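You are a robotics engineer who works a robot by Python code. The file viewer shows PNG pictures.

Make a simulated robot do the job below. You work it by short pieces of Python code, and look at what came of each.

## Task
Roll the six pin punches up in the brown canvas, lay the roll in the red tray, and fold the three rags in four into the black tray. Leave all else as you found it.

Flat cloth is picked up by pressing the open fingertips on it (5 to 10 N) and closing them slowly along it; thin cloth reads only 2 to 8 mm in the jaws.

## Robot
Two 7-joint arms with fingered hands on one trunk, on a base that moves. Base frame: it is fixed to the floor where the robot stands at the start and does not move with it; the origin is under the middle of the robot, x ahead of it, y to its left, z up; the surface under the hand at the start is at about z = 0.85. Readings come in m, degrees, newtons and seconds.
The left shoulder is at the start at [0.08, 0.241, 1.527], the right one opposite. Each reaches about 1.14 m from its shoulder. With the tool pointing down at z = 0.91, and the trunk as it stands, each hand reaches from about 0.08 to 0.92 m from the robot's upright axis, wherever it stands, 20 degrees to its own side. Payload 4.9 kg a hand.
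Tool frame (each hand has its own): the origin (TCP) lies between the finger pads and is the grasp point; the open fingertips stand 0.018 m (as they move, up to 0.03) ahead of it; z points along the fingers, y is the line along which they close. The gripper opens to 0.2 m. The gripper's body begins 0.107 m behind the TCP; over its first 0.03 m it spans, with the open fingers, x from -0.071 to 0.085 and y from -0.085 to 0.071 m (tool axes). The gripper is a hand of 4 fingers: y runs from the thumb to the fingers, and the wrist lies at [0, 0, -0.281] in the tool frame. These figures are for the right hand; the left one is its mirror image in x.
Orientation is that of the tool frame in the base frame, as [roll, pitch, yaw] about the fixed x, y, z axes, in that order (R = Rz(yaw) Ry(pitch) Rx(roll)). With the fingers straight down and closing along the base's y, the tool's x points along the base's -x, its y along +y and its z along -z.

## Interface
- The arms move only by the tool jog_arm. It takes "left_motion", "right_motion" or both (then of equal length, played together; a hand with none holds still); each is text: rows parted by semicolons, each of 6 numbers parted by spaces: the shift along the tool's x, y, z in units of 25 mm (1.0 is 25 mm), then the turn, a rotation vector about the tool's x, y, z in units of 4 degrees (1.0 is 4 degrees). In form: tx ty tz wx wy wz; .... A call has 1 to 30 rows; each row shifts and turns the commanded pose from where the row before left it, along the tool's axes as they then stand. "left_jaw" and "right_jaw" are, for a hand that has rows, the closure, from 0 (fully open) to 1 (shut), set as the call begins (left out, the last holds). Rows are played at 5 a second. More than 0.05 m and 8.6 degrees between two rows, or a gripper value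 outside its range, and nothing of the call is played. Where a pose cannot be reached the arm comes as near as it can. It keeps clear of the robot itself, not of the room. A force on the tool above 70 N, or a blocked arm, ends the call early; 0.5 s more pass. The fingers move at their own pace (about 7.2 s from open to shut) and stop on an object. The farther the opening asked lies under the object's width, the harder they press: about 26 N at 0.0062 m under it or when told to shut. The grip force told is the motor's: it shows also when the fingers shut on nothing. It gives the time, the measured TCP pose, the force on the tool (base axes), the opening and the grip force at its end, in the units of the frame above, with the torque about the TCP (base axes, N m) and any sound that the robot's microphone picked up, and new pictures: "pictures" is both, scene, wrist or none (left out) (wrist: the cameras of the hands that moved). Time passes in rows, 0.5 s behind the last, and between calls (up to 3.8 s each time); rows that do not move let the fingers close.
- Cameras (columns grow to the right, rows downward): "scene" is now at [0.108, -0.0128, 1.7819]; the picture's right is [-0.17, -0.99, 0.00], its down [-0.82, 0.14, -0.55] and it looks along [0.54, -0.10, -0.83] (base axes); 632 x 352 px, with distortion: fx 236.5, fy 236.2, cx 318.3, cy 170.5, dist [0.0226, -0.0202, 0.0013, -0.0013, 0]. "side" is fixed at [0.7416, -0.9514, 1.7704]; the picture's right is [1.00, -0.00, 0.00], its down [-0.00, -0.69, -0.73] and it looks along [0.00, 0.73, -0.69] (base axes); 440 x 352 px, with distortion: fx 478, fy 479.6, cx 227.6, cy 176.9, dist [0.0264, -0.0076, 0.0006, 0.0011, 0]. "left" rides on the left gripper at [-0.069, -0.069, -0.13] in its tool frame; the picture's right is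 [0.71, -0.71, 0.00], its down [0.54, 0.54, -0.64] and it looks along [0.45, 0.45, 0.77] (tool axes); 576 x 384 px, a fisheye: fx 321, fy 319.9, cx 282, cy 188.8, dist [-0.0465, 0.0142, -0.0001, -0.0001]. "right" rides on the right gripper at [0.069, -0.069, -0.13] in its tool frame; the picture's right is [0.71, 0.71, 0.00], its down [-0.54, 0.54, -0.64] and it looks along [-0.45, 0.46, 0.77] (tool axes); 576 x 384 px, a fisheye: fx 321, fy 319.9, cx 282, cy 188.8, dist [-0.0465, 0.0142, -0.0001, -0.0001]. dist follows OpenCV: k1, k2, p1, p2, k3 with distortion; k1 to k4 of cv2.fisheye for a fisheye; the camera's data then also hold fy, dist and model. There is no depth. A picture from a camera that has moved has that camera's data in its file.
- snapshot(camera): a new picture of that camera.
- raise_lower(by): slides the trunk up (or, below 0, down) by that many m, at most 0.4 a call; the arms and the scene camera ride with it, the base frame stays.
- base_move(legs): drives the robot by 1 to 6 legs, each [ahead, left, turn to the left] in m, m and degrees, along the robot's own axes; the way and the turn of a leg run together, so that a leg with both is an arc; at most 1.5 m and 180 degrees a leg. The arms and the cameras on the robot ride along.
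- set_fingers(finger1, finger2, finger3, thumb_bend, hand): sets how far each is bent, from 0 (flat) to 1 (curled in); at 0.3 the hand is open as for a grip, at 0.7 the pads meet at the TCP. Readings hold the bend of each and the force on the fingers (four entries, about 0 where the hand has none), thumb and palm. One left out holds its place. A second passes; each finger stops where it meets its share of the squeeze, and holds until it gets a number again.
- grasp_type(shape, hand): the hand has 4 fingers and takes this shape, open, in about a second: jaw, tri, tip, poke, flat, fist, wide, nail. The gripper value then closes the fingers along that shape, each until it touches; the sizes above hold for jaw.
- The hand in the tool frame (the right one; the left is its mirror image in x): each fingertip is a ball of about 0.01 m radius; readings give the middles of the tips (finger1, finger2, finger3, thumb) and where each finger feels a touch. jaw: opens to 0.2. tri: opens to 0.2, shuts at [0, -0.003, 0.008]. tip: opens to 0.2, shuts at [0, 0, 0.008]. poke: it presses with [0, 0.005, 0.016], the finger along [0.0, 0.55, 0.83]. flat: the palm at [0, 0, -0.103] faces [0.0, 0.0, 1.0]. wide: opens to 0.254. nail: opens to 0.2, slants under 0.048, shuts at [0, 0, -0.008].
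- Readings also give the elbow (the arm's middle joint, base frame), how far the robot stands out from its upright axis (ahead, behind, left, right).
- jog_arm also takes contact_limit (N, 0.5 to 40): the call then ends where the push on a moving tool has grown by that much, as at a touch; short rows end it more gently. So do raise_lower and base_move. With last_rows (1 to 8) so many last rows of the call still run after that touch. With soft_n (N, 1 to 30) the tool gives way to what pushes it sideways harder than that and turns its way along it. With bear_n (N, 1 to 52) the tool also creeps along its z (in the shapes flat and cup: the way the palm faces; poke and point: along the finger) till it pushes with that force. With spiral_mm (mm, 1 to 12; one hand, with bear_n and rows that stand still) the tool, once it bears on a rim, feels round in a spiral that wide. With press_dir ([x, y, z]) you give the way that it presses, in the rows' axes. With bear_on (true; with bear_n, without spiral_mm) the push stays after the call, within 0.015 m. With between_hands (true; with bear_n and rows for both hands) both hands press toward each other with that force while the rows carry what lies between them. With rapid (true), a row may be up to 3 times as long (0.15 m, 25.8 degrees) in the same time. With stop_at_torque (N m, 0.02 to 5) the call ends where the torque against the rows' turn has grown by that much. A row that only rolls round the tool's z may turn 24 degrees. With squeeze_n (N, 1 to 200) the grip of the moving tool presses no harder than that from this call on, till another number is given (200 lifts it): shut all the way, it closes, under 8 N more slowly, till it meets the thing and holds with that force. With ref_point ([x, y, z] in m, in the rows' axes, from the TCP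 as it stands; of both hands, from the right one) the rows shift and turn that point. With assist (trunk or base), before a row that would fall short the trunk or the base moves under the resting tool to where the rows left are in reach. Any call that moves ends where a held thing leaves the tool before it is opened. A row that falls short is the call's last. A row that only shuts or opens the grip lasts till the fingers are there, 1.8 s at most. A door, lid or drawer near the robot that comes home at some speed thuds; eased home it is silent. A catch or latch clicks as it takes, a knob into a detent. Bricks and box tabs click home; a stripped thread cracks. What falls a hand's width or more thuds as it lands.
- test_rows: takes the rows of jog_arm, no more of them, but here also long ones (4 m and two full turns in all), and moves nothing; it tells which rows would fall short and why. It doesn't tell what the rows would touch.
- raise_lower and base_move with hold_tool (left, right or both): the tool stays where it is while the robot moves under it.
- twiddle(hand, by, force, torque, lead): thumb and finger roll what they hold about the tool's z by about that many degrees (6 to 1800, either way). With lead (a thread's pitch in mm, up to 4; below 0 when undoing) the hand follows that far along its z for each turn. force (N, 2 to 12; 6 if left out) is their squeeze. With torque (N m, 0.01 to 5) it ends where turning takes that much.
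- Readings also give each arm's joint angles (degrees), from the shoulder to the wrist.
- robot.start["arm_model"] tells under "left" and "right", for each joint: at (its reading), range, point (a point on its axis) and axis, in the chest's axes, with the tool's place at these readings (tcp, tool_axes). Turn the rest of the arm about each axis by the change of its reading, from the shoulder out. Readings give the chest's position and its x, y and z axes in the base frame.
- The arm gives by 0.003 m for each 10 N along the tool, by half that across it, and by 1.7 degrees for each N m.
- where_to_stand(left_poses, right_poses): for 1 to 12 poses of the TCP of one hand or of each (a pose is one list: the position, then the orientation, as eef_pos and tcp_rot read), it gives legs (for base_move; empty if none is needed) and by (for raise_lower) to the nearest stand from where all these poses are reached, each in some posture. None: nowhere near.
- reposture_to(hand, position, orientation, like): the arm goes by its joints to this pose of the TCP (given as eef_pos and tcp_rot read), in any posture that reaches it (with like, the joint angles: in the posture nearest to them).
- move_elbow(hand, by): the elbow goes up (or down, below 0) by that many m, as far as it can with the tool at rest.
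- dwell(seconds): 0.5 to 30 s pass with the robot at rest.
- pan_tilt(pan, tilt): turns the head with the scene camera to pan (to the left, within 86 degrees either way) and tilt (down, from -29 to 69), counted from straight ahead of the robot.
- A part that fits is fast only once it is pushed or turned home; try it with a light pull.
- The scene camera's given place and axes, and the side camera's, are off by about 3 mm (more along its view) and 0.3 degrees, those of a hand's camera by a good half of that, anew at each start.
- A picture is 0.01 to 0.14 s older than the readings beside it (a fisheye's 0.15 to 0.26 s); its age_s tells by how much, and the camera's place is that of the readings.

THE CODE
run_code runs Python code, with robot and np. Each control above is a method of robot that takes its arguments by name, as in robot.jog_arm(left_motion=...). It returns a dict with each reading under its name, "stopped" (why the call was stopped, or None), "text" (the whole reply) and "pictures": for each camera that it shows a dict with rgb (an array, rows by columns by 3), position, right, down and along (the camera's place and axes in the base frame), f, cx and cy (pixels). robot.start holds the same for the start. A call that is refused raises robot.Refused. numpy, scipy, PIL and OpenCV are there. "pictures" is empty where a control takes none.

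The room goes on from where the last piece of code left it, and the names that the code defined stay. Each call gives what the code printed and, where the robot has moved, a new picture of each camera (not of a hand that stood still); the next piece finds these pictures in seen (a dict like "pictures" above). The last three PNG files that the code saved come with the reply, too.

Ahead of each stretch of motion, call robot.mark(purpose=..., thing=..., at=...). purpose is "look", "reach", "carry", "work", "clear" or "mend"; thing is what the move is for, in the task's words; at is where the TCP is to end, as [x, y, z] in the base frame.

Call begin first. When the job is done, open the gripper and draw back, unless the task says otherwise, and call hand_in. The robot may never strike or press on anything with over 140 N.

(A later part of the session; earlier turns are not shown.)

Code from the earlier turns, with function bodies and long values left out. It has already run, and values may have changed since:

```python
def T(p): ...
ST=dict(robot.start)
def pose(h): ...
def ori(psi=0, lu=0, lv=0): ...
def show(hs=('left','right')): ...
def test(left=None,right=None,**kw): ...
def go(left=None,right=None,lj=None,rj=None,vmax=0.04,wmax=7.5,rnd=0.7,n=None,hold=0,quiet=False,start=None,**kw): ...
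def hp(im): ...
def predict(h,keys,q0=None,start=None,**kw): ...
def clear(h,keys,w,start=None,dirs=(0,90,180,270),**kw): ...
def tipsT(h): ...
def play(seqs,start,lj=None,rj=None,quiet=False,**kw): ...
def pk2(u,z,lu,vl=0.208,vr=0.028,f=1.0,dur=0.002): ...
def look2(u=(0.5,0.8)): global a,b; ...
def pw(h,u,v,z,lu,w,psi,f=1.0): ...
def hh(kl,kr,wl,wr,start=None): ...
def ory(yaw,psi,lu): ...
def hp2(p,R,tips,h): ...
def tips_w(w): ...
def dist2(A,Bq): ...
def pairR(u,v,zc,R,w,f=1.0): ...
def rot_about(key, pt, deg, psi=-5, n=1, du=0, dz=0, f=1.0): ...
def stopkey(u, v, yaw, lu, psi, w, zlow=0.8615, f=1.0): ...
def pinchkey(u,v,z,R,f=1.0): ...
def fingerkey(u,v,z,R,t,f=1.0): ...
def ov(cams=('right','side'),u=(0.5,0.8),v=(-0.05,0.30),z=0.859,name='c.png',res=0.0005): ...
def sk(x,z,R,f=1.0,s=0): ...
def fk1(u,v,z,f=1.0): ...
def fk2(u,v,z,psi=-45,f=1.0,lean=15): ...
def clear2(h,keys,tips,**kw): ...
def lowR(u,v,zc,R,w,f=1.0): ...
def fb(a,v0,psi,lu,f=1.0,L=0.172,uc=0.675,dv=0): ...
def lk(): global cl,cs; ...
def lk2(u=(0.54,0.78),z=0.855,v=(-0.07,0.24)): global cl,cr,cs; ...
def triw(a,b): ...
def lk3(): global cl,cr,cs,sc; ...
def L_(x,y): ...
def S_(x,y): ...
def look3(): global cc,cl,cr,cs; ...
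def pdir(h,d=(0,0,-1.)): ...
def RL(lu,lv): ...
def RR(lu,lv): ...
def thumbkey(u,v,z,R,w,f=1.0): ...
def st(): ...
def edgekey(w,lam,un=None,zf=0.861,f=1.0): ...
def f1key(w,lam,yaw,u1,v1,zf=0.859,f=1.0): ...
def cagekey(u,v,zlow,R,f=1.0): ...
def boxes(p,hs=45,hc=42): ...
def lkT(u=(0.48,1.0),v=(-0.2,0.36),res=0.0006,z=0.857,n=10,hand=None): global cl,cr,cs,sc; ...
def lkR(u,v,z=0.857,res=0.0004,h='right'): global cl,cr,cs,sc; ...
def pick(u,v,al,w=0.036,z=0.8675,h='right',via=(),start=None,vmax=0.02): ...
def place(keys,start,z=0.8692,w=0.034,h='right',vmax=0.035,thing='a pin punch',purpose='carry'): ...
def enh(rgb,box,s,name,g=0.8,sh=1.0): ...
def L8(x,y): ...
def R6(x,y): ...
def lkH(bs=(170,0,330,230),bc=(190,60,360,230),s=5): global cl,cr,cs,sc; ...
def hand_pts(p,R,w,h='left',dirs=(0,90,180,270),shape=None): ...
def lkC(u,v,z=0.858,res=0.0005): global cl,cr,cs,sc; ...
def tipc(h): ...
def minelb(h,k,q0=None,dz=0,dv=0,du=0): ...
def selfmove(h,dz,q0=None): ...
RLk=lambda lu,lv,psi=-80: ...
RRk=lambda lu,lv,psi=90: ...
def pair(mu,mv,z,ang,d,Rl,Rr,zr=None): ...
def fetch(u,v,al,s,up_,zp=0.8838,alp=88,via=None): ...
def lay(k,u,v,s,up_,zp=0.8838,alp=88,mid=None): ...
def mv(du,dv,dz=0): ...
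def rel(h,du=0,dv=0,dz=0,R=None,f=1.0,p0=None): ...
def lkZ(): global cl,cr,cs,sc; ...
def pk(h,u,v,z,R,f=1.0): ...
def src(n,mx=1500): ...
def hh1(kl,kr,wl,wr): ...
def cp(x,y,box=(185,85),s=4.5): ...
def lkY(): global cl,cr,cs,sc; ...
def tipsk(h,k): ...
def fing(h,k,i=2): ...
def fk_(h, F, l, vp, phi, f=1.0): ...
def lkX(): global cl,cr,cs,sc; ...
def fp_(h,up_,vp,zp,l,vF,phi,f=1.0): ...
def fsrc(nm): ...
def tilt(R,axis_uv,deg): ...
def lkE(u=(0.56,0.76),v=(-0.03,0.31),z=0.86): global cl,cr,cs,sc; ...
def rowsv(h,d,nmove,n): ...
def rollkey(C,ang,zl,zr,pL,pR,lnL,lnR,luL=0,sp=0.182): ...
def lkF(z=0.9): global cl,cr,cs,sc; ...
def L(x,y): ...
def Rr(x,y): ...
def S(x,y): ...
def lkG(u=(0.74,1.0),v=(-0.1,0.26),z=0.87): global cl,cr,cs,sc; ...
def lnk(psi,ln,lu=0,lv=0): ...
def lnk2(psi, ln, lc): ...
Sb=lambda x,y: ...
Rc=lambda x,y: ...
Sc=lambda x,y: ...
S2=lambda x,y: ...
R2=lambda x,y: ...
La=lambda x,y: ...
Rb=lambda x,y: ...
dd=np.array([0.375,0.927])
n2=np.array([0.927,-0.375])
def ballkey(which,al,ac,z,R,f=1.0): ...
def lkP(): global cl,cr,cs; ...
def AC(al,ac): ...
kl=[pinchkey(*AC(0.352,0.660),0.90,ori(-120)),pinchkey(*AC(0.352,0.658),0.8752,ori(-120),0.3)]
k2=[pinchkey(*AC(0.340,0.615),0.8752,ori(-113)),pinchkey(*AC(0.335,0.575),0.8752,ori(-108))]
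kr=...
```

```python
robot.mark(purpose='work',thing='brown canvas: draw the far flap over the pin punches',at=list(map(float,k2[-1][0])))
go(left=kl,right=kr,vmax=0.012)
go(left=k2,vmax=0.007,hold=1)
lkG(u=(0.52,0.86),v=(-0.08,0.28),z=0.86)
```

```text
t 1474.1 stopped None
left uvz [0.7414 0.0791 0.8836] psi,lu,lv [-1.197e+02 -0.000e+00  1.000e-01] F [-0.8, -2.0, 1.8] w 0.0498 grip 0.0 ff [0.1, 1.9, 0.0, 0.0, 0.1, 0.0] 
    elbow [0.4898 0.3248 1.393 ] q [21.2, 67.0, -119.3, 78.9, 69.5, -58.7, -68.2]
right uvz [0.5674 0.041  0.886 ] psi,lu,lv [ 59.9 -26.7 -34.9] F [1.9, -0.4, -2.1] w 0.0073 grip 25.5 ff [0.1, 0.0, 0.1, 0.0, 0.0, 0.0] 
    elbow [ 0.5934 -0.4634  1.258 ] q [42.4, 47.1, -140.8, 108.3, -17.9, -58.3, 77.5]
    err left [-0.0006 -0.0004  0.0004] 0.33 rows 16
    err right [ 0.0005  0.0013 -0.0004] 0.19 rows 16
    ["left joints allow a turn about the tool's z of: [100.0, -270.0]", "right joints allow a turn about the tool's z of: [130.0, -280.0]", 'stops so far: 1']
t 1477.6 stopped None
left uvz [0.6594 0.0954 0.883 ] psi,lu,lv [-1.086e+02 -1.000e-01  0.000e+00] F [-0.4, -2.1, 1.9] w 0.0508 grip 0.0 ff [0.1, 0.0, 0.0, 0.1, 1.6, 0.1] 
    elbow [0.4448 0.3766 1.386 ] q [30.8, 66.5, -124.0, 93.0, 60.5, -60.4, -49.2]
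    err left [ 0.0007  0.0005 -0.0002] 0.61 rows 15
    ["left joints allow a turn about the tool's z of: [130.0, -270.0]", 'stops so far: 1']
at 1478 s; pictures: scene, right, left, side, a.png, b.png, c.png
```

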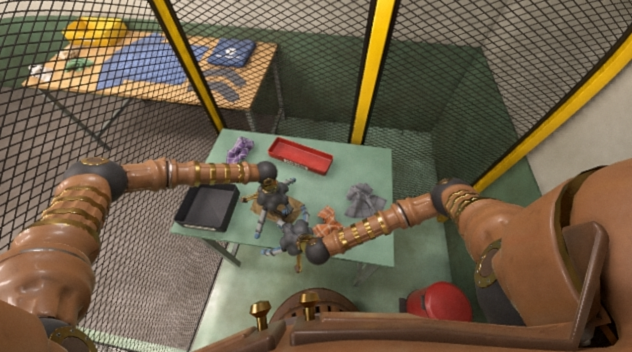

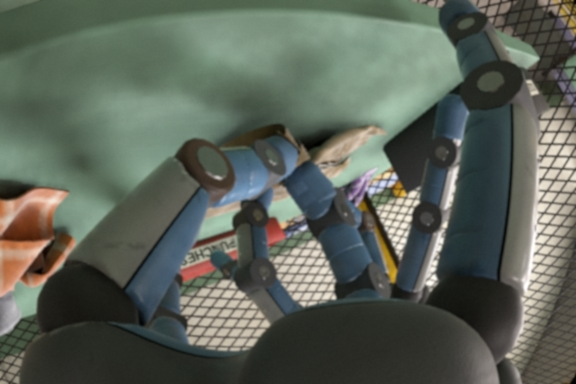

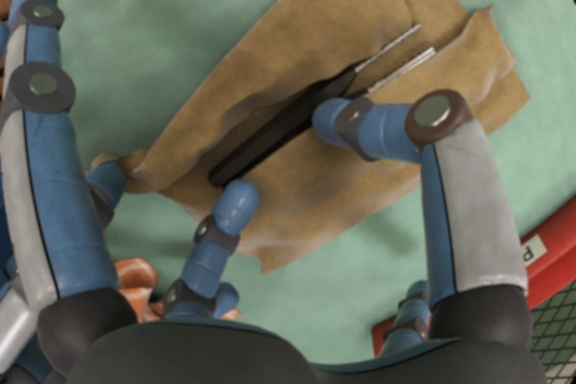

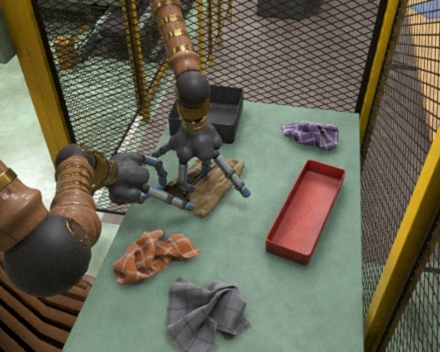

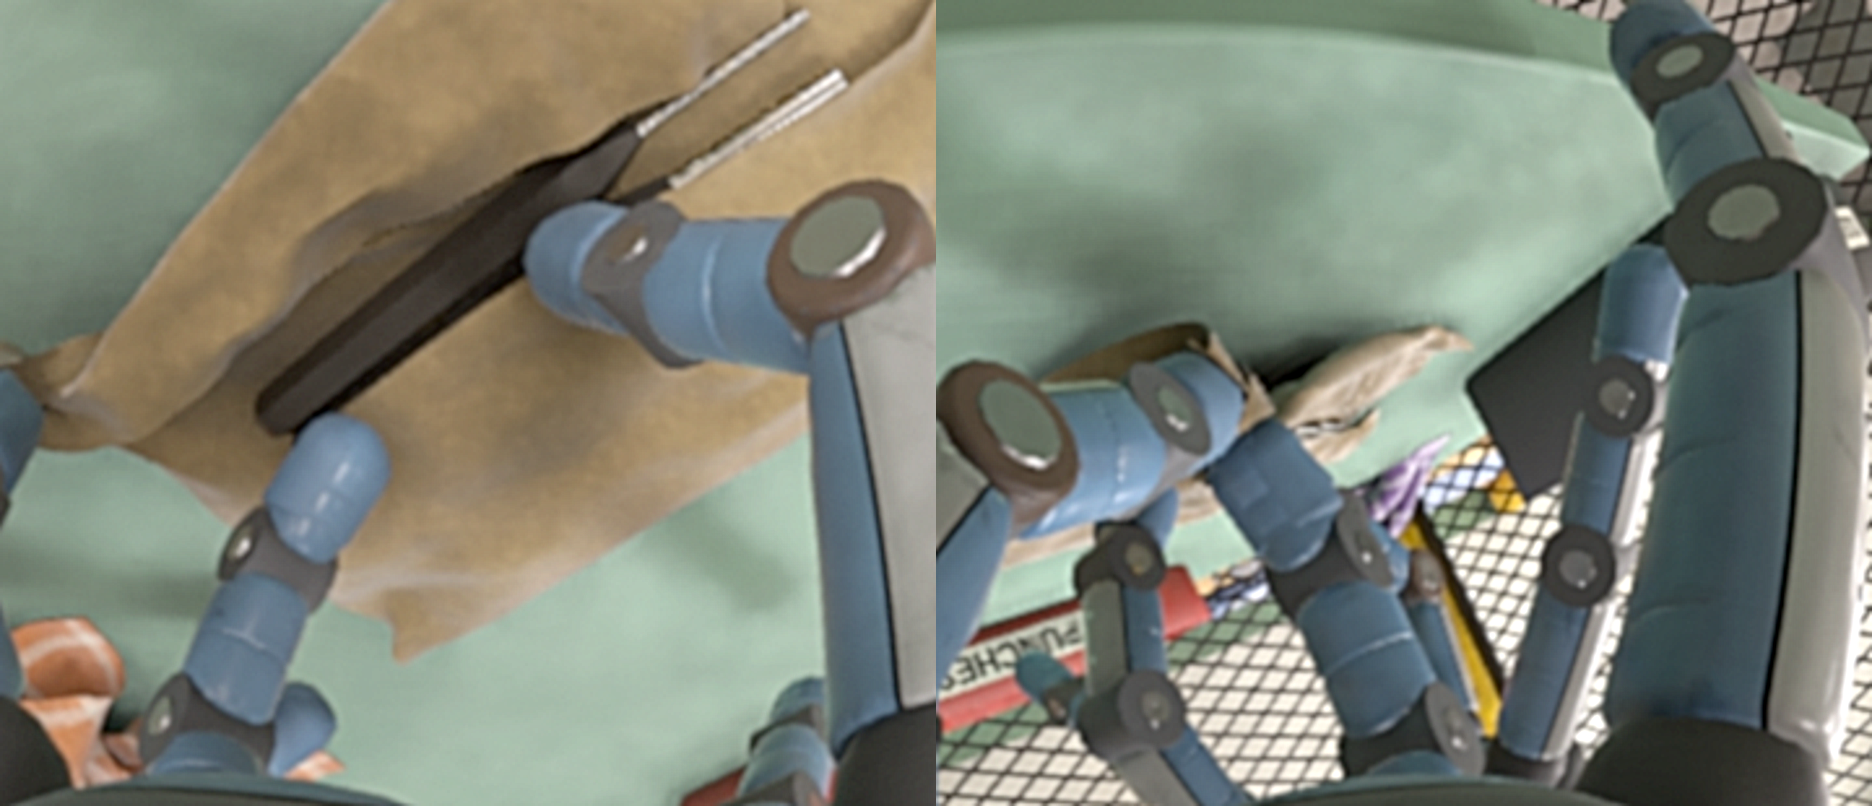

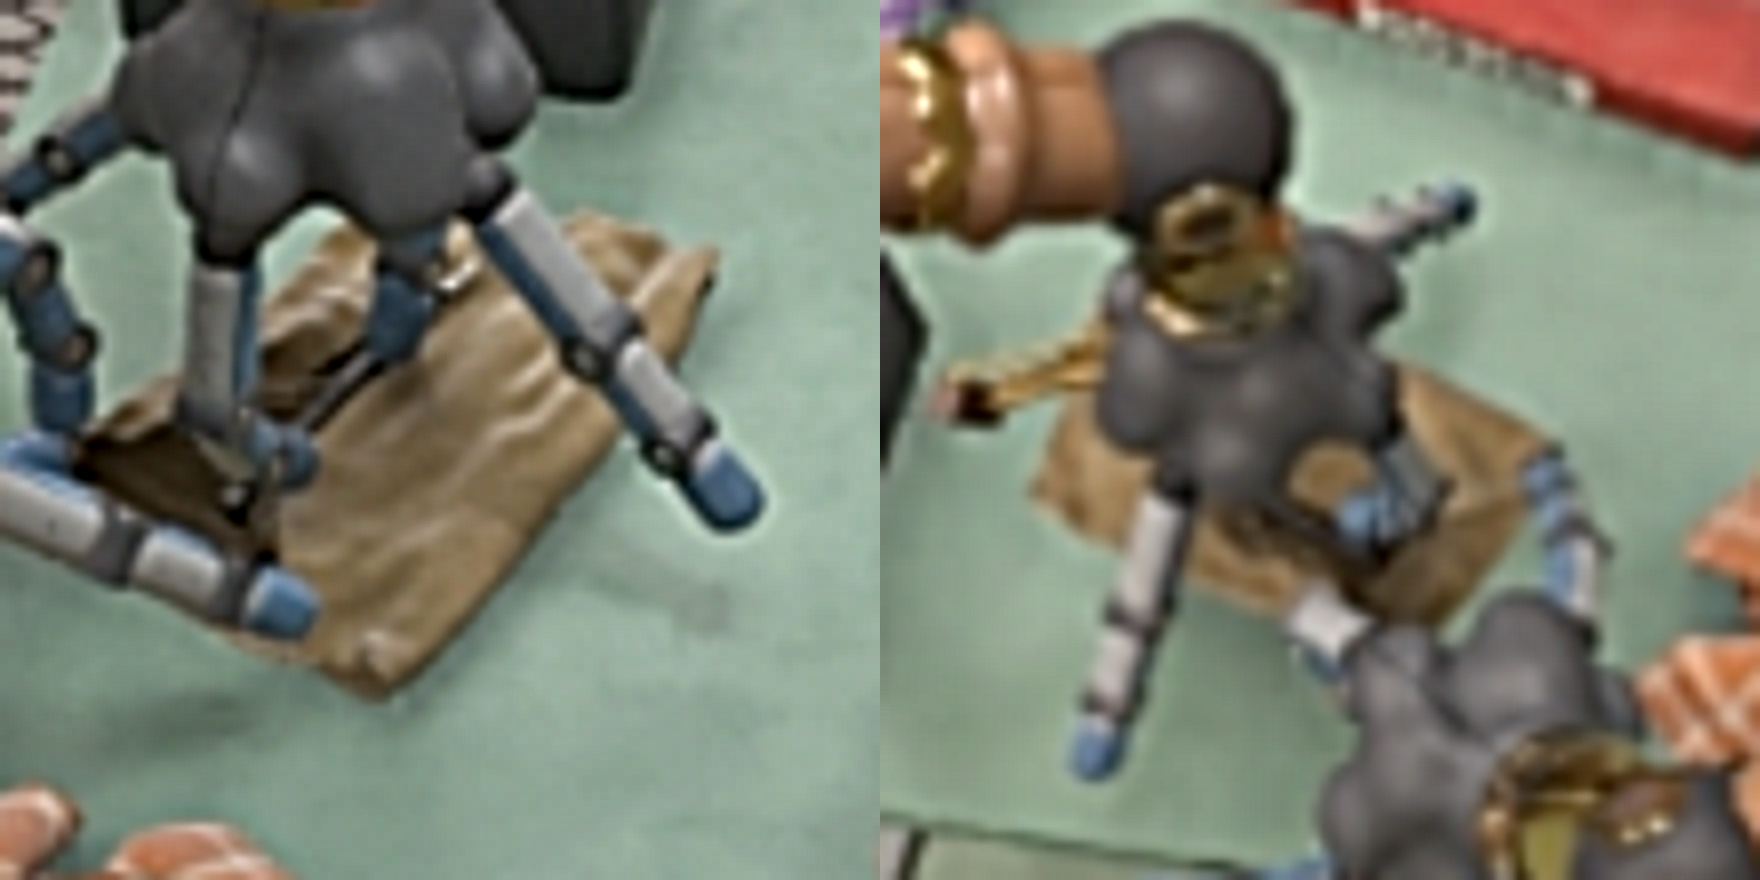

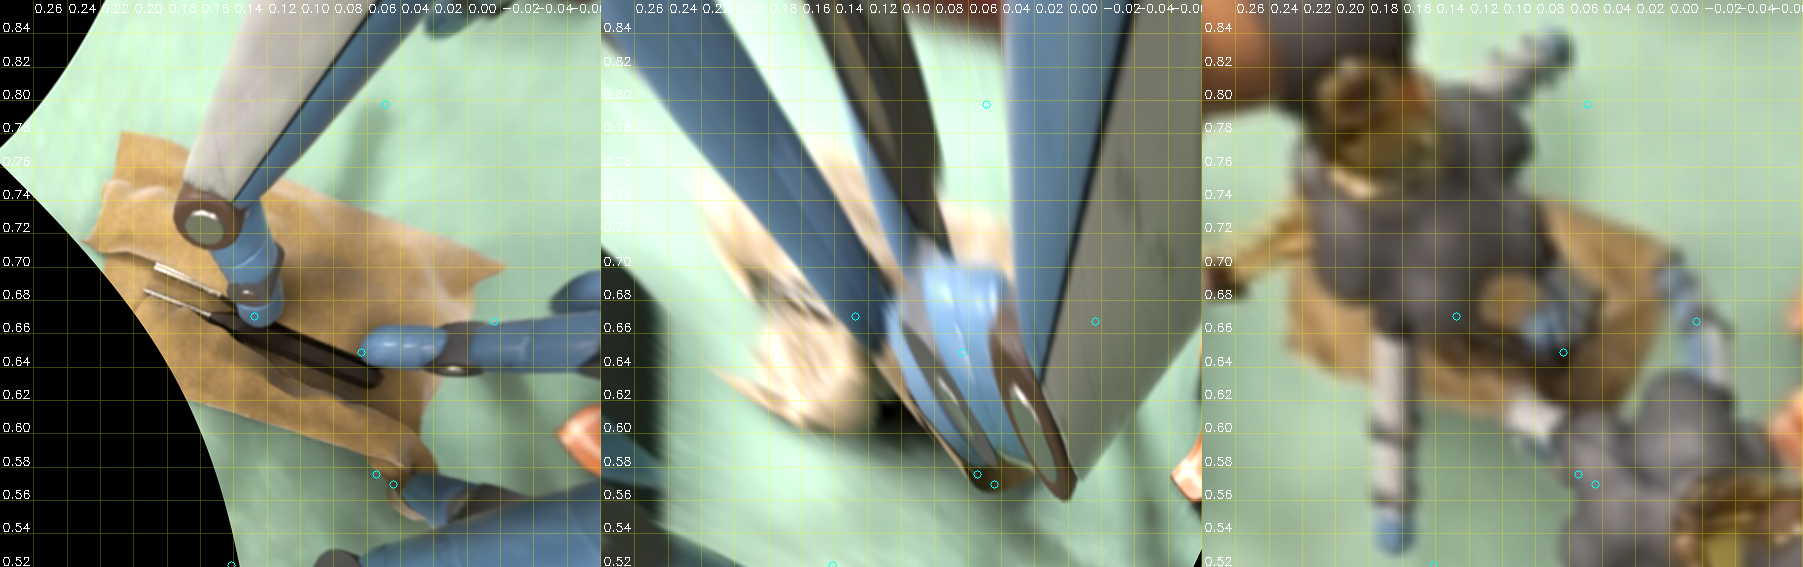

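```python
def ac(p): p=np.array(p)[:2]; return np.round([p@dd,p@n2],4)
print([ac(t) for t in tipsT('left')],[ac(t) for t in tipsT('right')])
R1=ori(-108,0,0)
pL=pose('left')
kl=[(pL[0]+[0,0,0.014],pL[1],1.0),pk('left',*AC(0.395,0.548),0.888,R1),pk('left',*AC(0.402,0.546),0.8633,R1,0.3)]
k2=[pk('left',*AC(0.402,0.462),0.8628,ori(-104,0,0))]
Rr=pose('right')[1]
kr=[pk('right',*AC(0.262,0.475),0.876,Rr)]
hh(kl,None,0.05,0.007)
st={'left':kl[-1][:2]}
hh(k2,kr,0.05,0.007,start=st)
clear('left',kl+k2,0.05)
predict('left',kl+k2)
test(left=kl+k2,right=kr)
print(tipsk('left',kl[-1]),tipsk('left',k2[-1]),tipsk('right',kr[-1]))
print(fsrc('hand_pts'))
```

```text
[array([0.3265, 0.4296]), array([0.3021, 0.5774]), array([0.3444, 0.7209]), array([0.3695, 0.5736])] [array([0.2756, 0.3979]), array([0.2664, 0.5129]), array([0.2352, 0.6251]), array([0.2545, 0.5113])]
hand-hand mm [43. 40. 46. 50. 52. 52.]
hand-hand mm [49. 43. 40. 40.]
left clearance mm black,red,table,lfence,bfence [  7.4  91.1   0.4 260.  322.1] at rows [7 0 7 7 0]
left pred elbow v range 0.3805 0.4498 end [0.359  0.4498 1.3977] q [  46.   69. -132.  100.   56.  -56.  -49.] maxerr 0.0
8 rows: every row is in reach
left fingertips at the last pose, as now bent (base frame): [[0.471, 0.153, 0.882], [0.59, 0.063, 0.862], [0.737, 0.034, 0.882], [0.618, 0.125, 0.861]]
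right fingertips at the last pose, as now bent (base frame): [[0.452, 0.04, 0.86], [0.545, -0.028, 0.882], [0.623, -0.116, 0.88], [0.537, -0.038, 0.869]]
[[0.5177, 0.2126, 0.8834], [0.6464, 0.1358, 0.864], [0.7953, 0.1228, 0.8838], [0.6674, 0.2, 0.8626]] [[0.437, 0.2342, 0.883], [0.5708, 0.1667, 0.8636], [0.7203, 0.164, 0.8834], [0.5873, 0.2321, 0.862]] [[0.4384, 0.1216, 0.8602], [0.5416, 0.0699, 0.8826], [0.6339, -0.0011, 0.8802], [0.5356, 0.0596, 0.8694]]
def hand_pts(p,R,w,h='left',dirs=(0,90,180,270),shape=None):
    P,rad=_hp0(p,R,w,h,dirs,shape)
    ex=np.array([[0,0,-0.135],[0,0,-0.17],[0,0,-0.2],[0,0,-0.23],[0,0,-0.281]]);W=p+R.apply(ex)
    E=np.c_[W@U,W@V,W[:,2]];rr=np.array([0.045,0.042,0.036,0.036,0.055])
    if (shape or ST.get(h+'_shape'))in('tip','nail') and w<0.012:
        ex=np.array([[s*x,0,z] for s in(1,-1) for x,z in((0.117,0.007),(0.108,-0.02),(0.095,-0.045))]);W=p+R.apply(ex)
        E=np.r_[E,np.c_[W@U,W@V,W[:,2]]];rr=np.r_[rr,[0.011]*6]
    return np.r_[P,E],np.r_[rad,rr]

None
at 1478 s; pictures: scene, side
```

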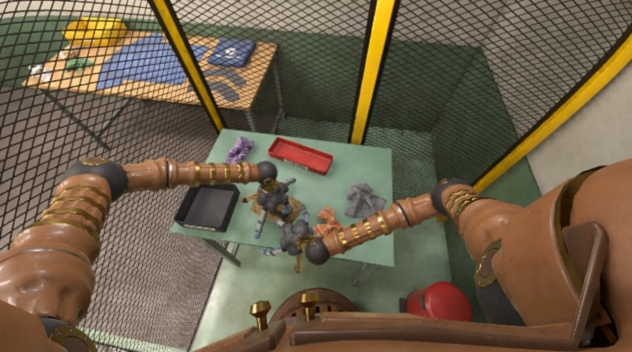

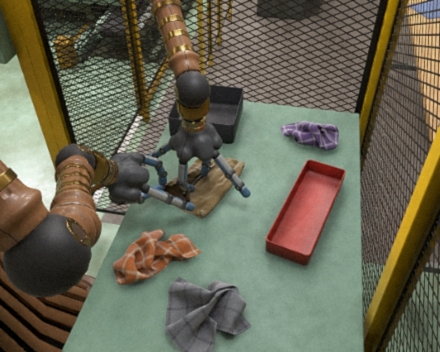

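```python
R1=ori(-108,-0.35,-1.1)
kl=[(pL[0]+[0,0,0.014],pL[1],1.0),pk('left',*AC(0.395,0.548),0.888,R1),pk('left',*AC(0.402,0.546),0.8635,R1,0.3)]
robot.mark(purpose='reach',thing='brown canvas: near hem',at=list(map(float,kl[-1][0])))
go(left=kl,vmax=0.015,hold=1)
print(tipsT('left'))
lkG(u=(0.52,0.86),v=(-0.08,0.28),z=0.857)
```

```text
t 1480.8 stopped None
left uvz [0.6557 0.1675 0.8705] psi,lu,lv [-107.7   -0.3   -1.2] F [-1.0, -2.8, 2.2] w 0.0505 grip 0.0 ff [0.0, 0.1, 0.0, 0.0, 0.1, 0.1] 
    elbow [0.4181 0.4063 1.393 ] q [36.2, 67.9, -126.6, 91.5, 60.9, -57.9, -54.1]
    err left [-0.001  -0.0002 -0.    ] 0.32 rows 14
    ["left joints allow a turn about the tool's z of: [130.0, -280.0]", 'stops so far: 1']
[array([0.5163, 0.2112, 0.8838]), array([0.6454, 0.1345, 0.8624]), array([0.7944, 0.1229, 0.8837]), array([0.666 , 0.2009, 0.8629])]
at 1481 s; pictures: scene, left, side, a.png, b.png, c.png
```

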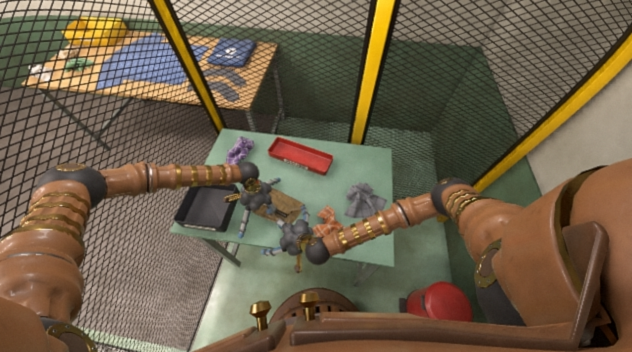

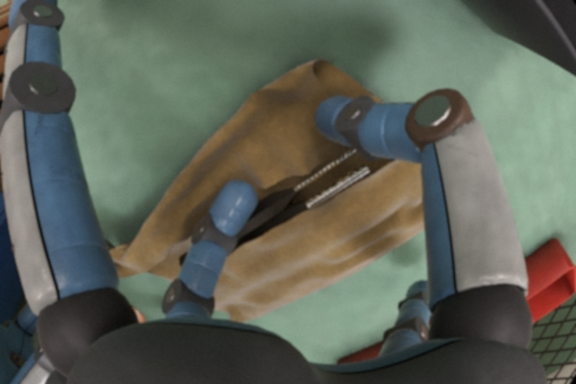

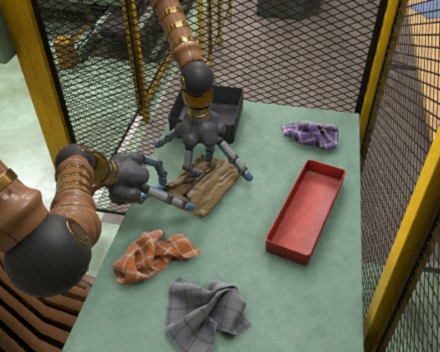

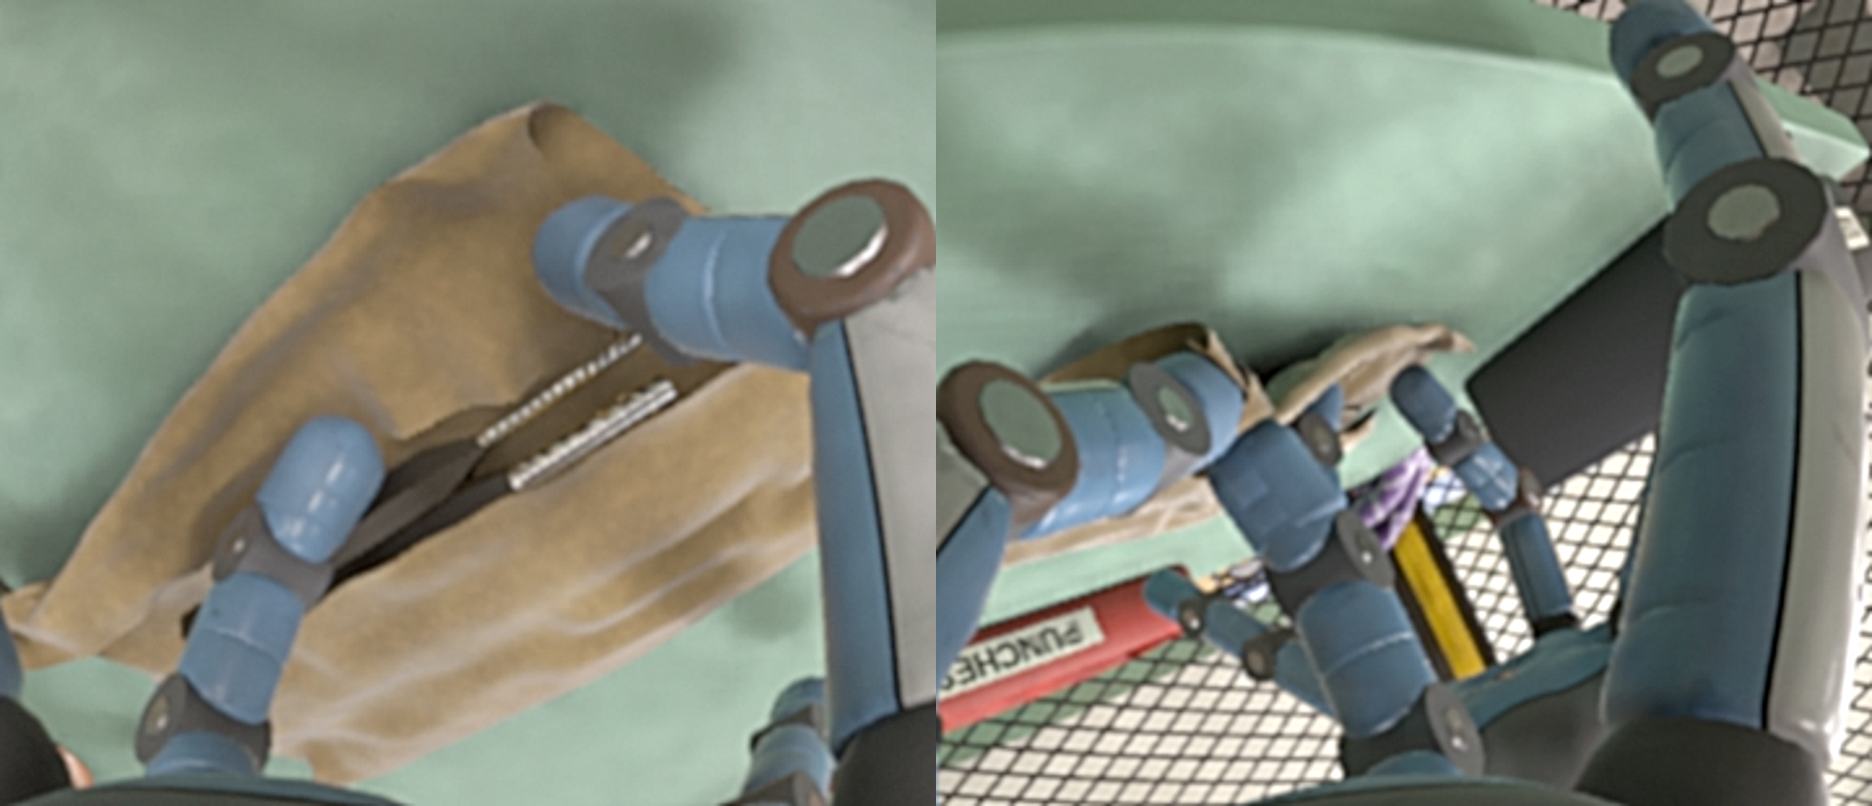

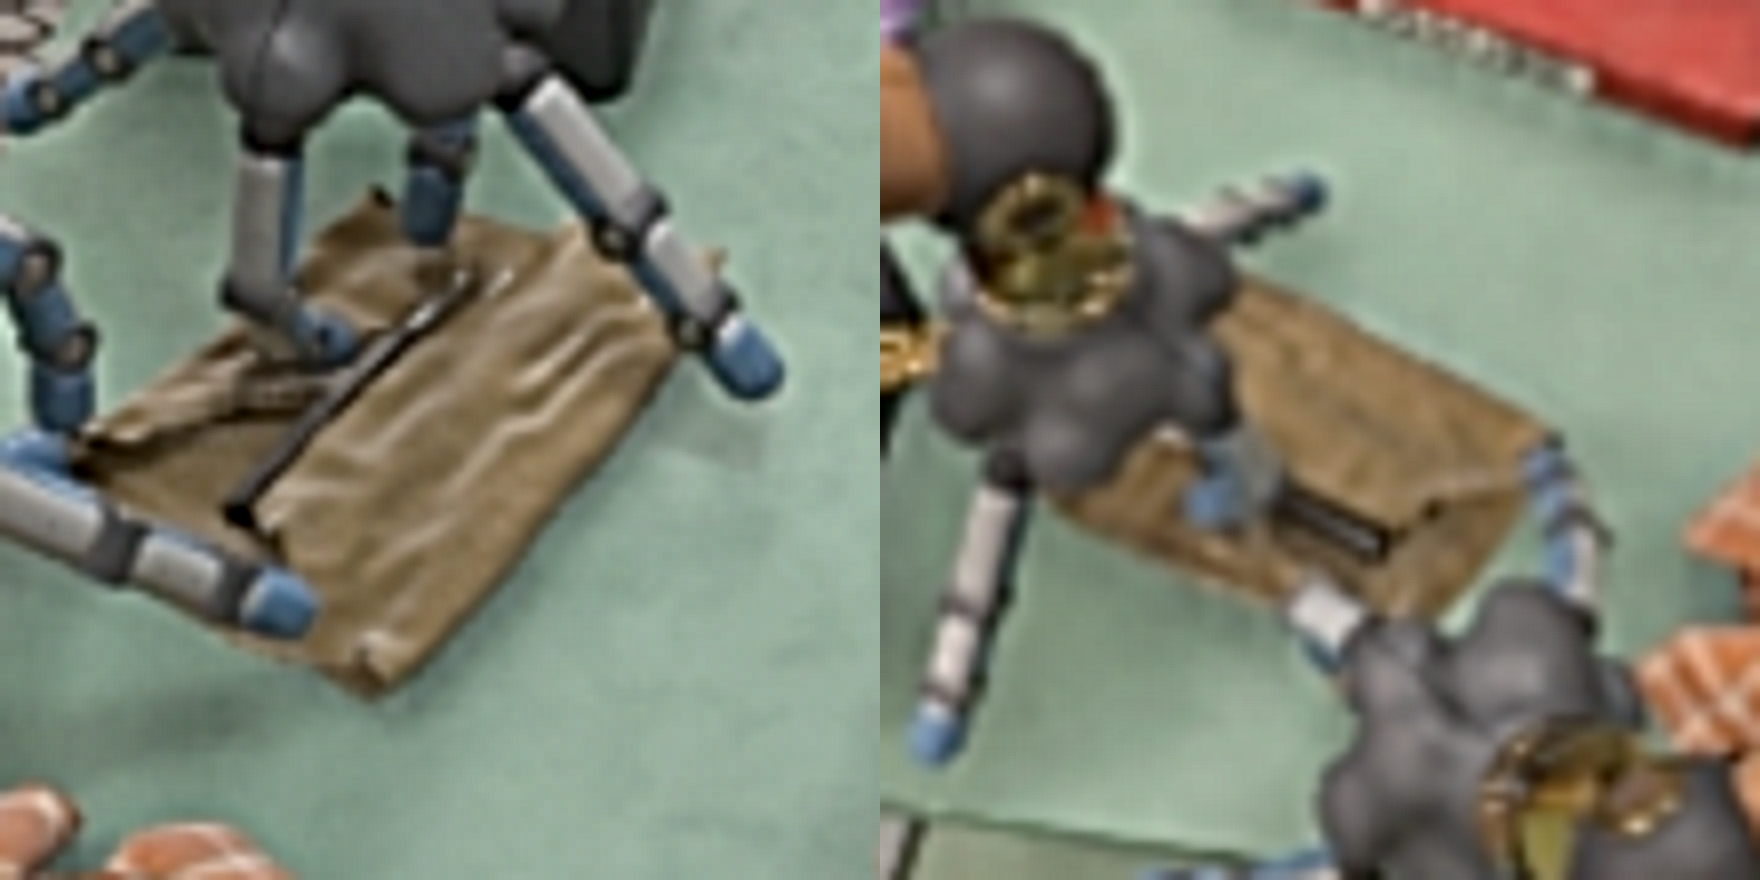

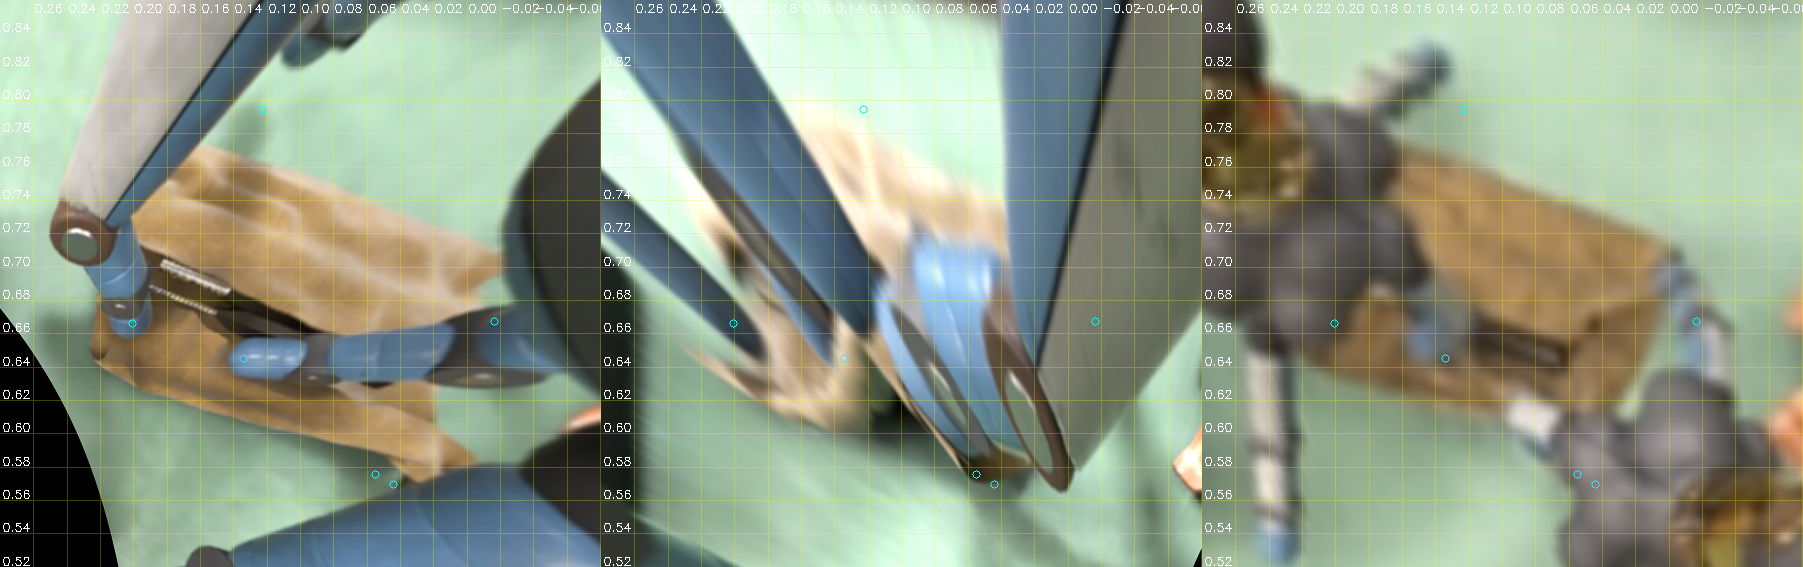

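```python
R2=ori(-104,-0.25,-0.9)
k2=[pk('left',*AC(0.402,0.542),0.8615,R1,0.5),pk('left',*AC(0.400,0.464),0.8615,R2)]
kr=[pk('right',*AC(0.262,0.478),0.877,Rr)]
robot.mark(purpose='work',thing='brown canvas: draw the near hem out flat',at=list(map(float,k2[-1][0])))
go(left=k2,right=kr,vmax=0.007,hold=1)
print(tipsT('left'))
lkG(u=(0.5,0.84),v=(-0.06,0.3),z=0.855)
```

```text
t 1484.3 stopped None
left uvz [0.5811 0.197  0.8707] psi,lu,lv [-103.9   -0.6   -0.6] F [1.5, -2.5, 5.2] w 0.0488 grip 0.1 ff [0.0, 0.1, 0.1, 0.1, 0.0, 0.1] 
    elbow [0.3604 0.4497 1.398 ] q [46.0, 68.9, -132.3, 101.3, 54.2, -57.1, -47.2]
right uvz [0.5355 0.055  0.875 ] psi,lu,lv [ 59.9 -26.7 -34.9] F [2.8, -1.1, -1.4] w 0.0073 grip 26.1 ff [0.0, 0.0, 0.0, 0.0, 0.0, 0.1] 
    elbow [ 0.5754 -0.4483  1.238 ] q [41.2, 43.4, -141.1, 106.8, -19.7, -60.4, 77.4]
    err left [0.001  0.0003 0.0014] 0.45 rows 15
    err right [-0.0008 -0.0003 -0.0004] 0.0 rows 15
    ["left joints allow a turn about the tool's z of: [140.0, -280.0]", "right joints allow a turn about the tool's z of: [120.0, -280.0]", 'stops so far: 1']
[array([0.4391, 0.2315, 0.8828]), array([0.5731, 0.1632, 0.8629]), array([0.7224, 0.1617, 0.8852]), array([0.5893, 0.2309, 0.8628])]
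at 1484 s; pictures: scene, right, left, side, a.png, b.png, c.png
```

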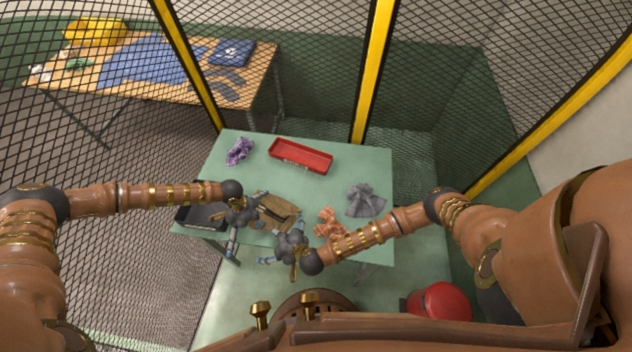

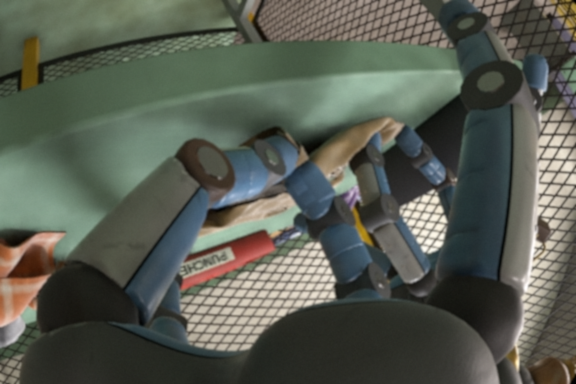

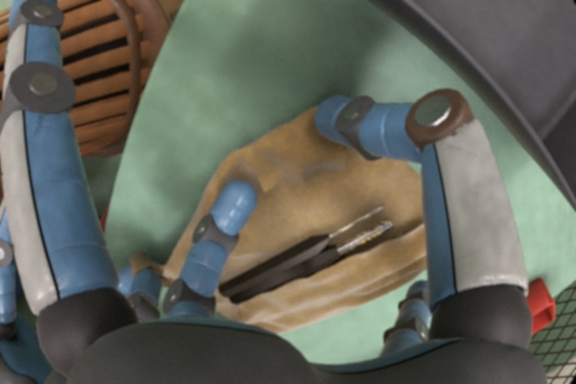

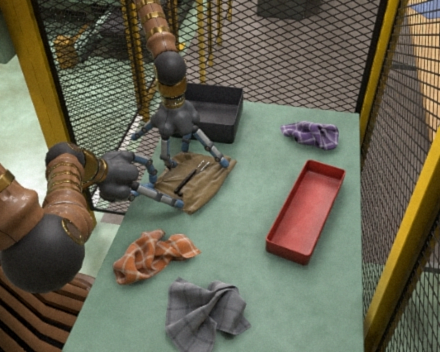

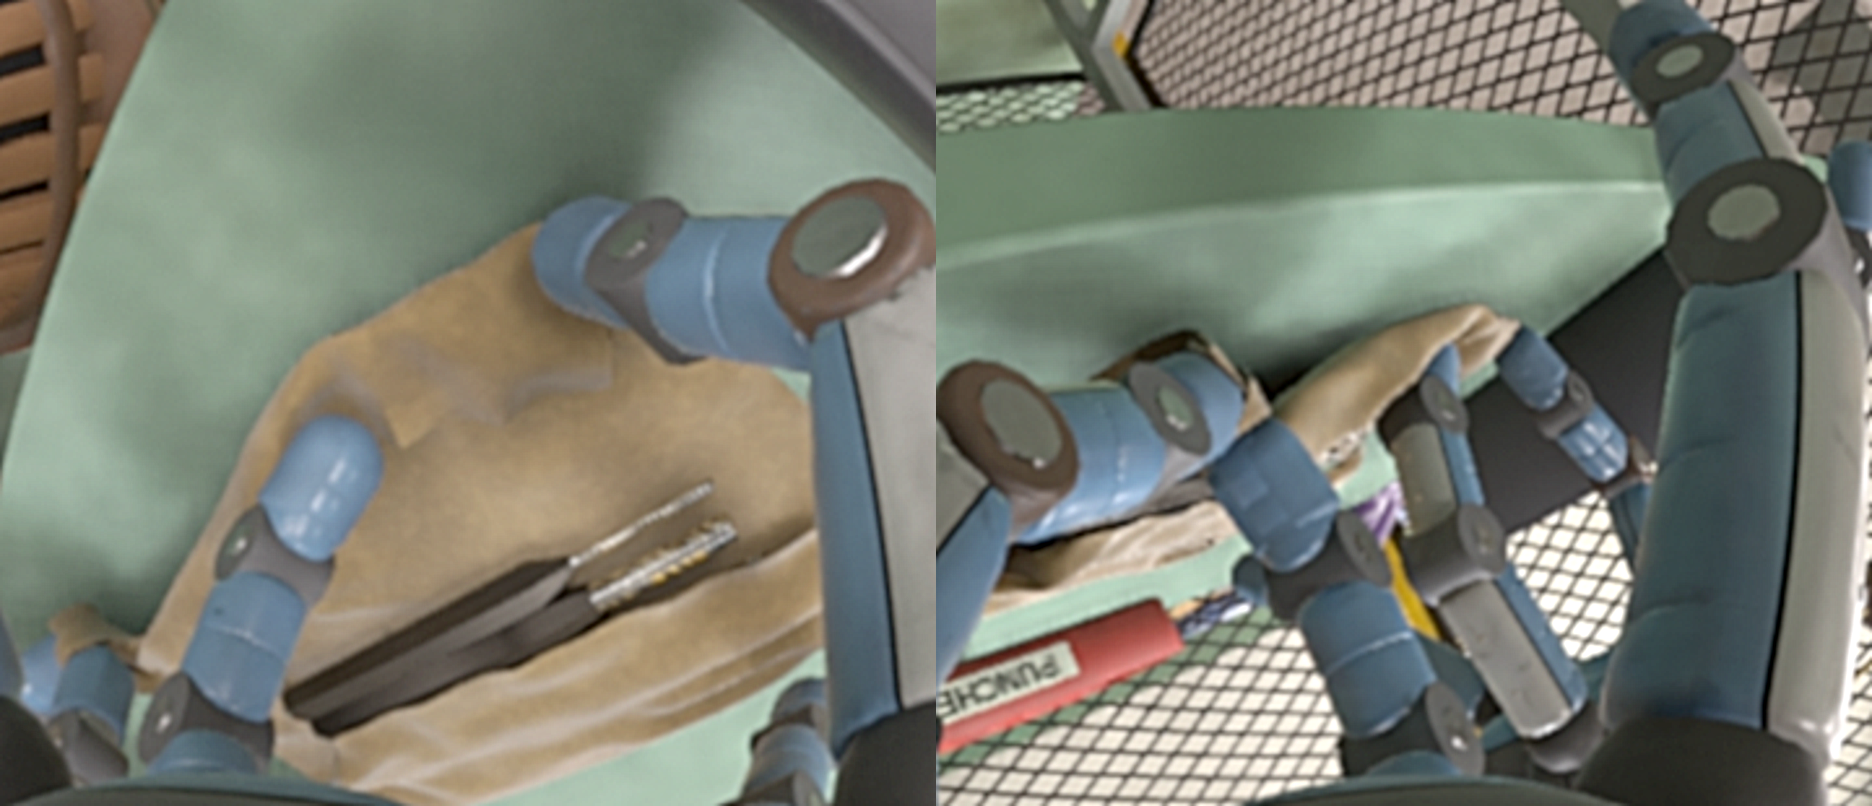

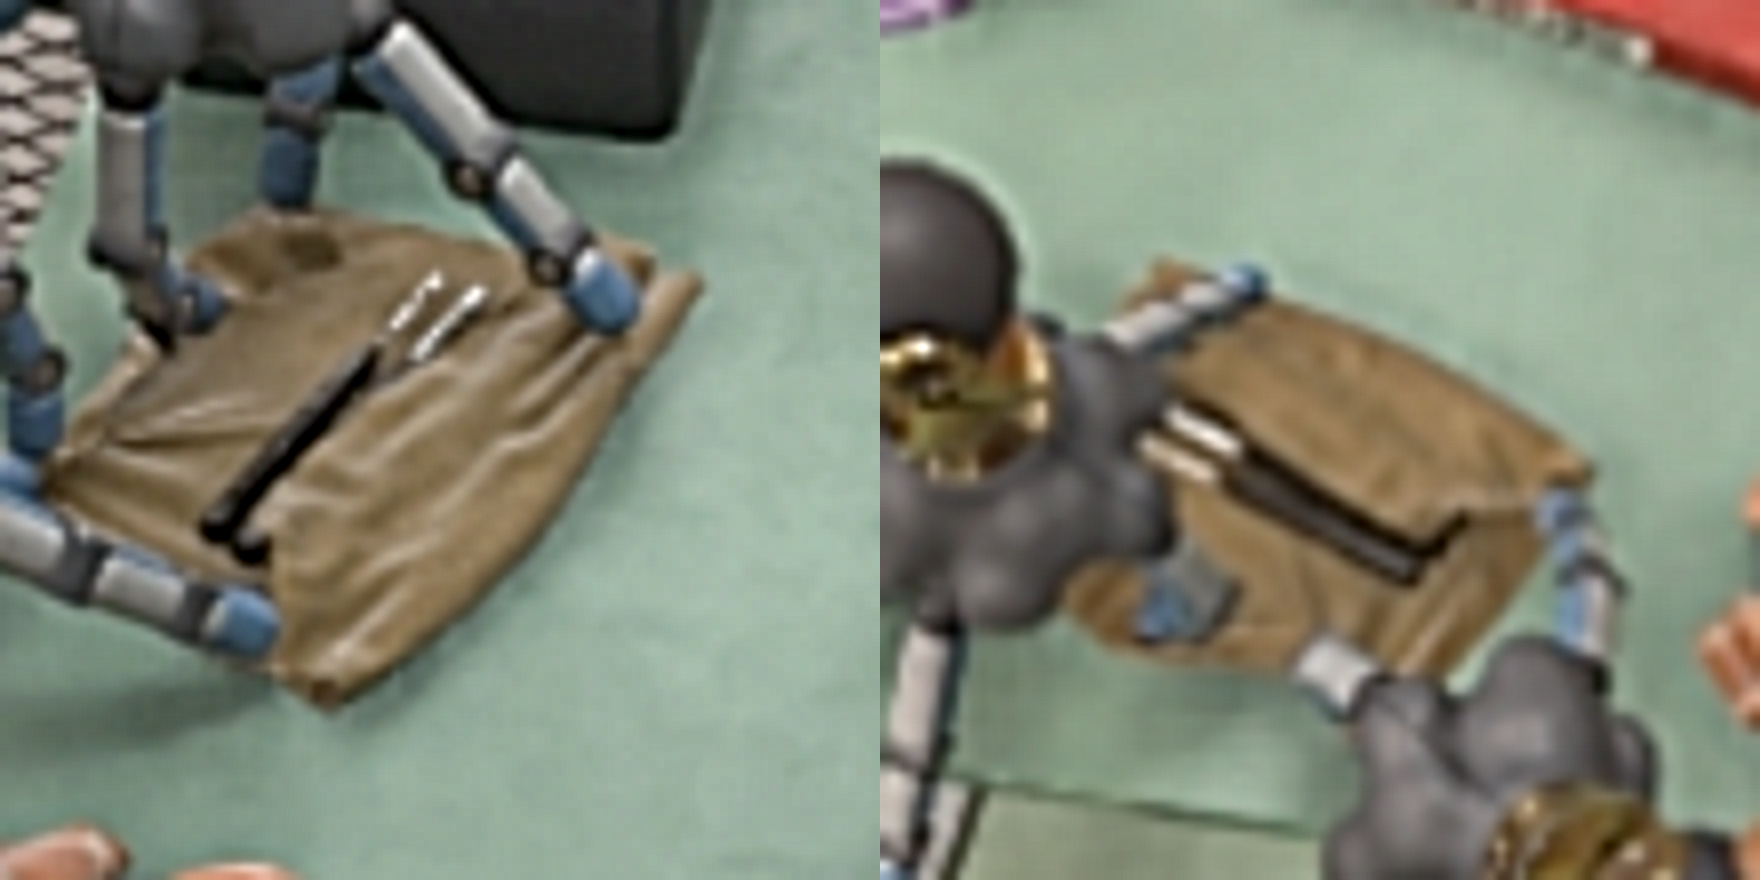

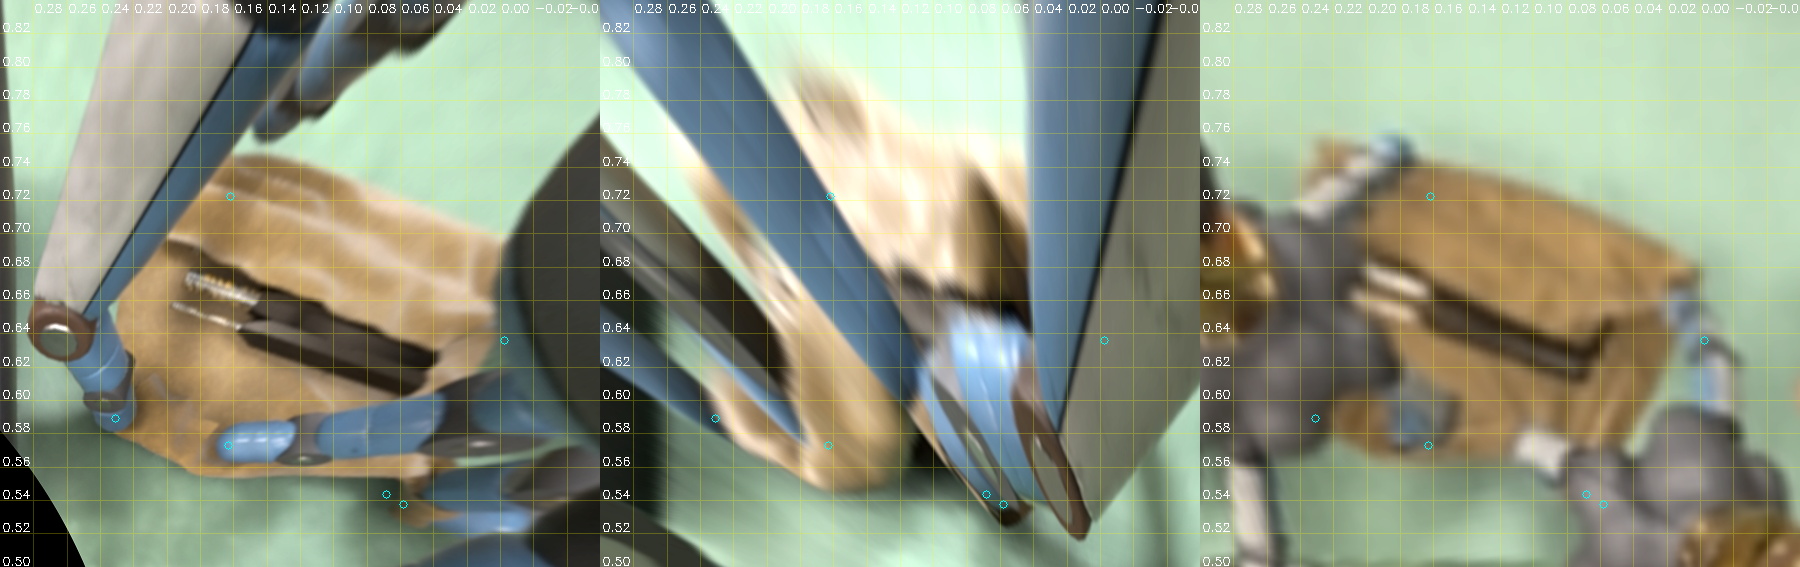

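```python
R3=ori(-102,-0.1,-0.7)
k2=[pk('left',*AC(0.399,0.462),0.8624,R2,0.5),pk('left',*AC(0.390,0.440),0.8622,R3)]
kr=[pk('right',*AC(0.258,0.468),0.875,Rr)]
hh(k2,kr,0.05,0.007);clear('left',k2,0.05);predict('left',k2);clear('right',kr,0.007)
print(tipsk('right',kr[-1]))
go(left=k2,right=kr,vmax=0.006,hold=1)
print(tipsT('left'))
lkG(u=(0.5,0.84),v=(-0.06,0.3),z=0.855)
```

```text
hand-hand mm [37. 34. 33.]
left clearance mm black,red,table,lfence,bfence [1.040e+01 1.965e+02 1.000e-01 2.647e+02 4.029e+02] at rows [2 0 2 0 0]
left pred elbow v range 0.45 0.4563 end [0.3453 0.4563 1.3944] q [  48.   68. -134.  103.   53.  -58.  -44.] maxerr 0.0
right clearance mm black,red,table,lfence,bfence [181.2 212.   -4.  429.  471.3] at rows [0 0 1 1 0]
[[0.4304, 0.1206, 0.8592], [0.5336, 0.0689, 0.8816], [0.6259, -0.0022, 0.8792], [0.5276, 0.0585, 0.8684]]
t 1486.1 stopped None
left uvz [0.555  0.1972 0.8703] psi,lu,lv [-102.3   -0.2   -0.7] F [1.6, -2.8, 4.0] w 0.0498 grip 0.0 ff [0.1, 0.0, 0.1, 0.0, 0.0, 0.0] 
    elbow [0.3447 0.458  1.396 ] q [48.4, 68.7, -134.0, 104.4, 51.7, -58.0, -44.0]
right uvz [0.5265 0.0553 0.8734] psi,lu,lv [ 59.9 -26.7 -34.9] F [0.6, -1.0, -3.7] w 0.0073 grip 26.1 ff [0.1, 0.0, 0.0, 0.1, 0.0, 0.0] 
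    elbow [ 0.5737 -0.4446  1.236 ] q [40.5, 43.0, -141.6, 106.9, -20.3, -61.3, 78.2]
    err left [0.0008 0.0008 0.0003] 0.33 rows 8
    err right [ 0.001 -0.    -0.   ] 0.0 rows 8
    ["left joints allow a turn about the tool's z of: [140.0, -270.0]", "right joints allow a turn about the tool's z of: [120.0, -280.0]", 'stops so far: 1']
[array([0.4121, 0.2277, 0.8831]), array([0.5478, 0.1633, 0.8625]), array([0.6973, 0.1659, 0.8841]), array([0.5621, 0.2314, 0.8624])]
at 1486 s; pictures: scene, right, left, side, a.png, b.png, c.png
```

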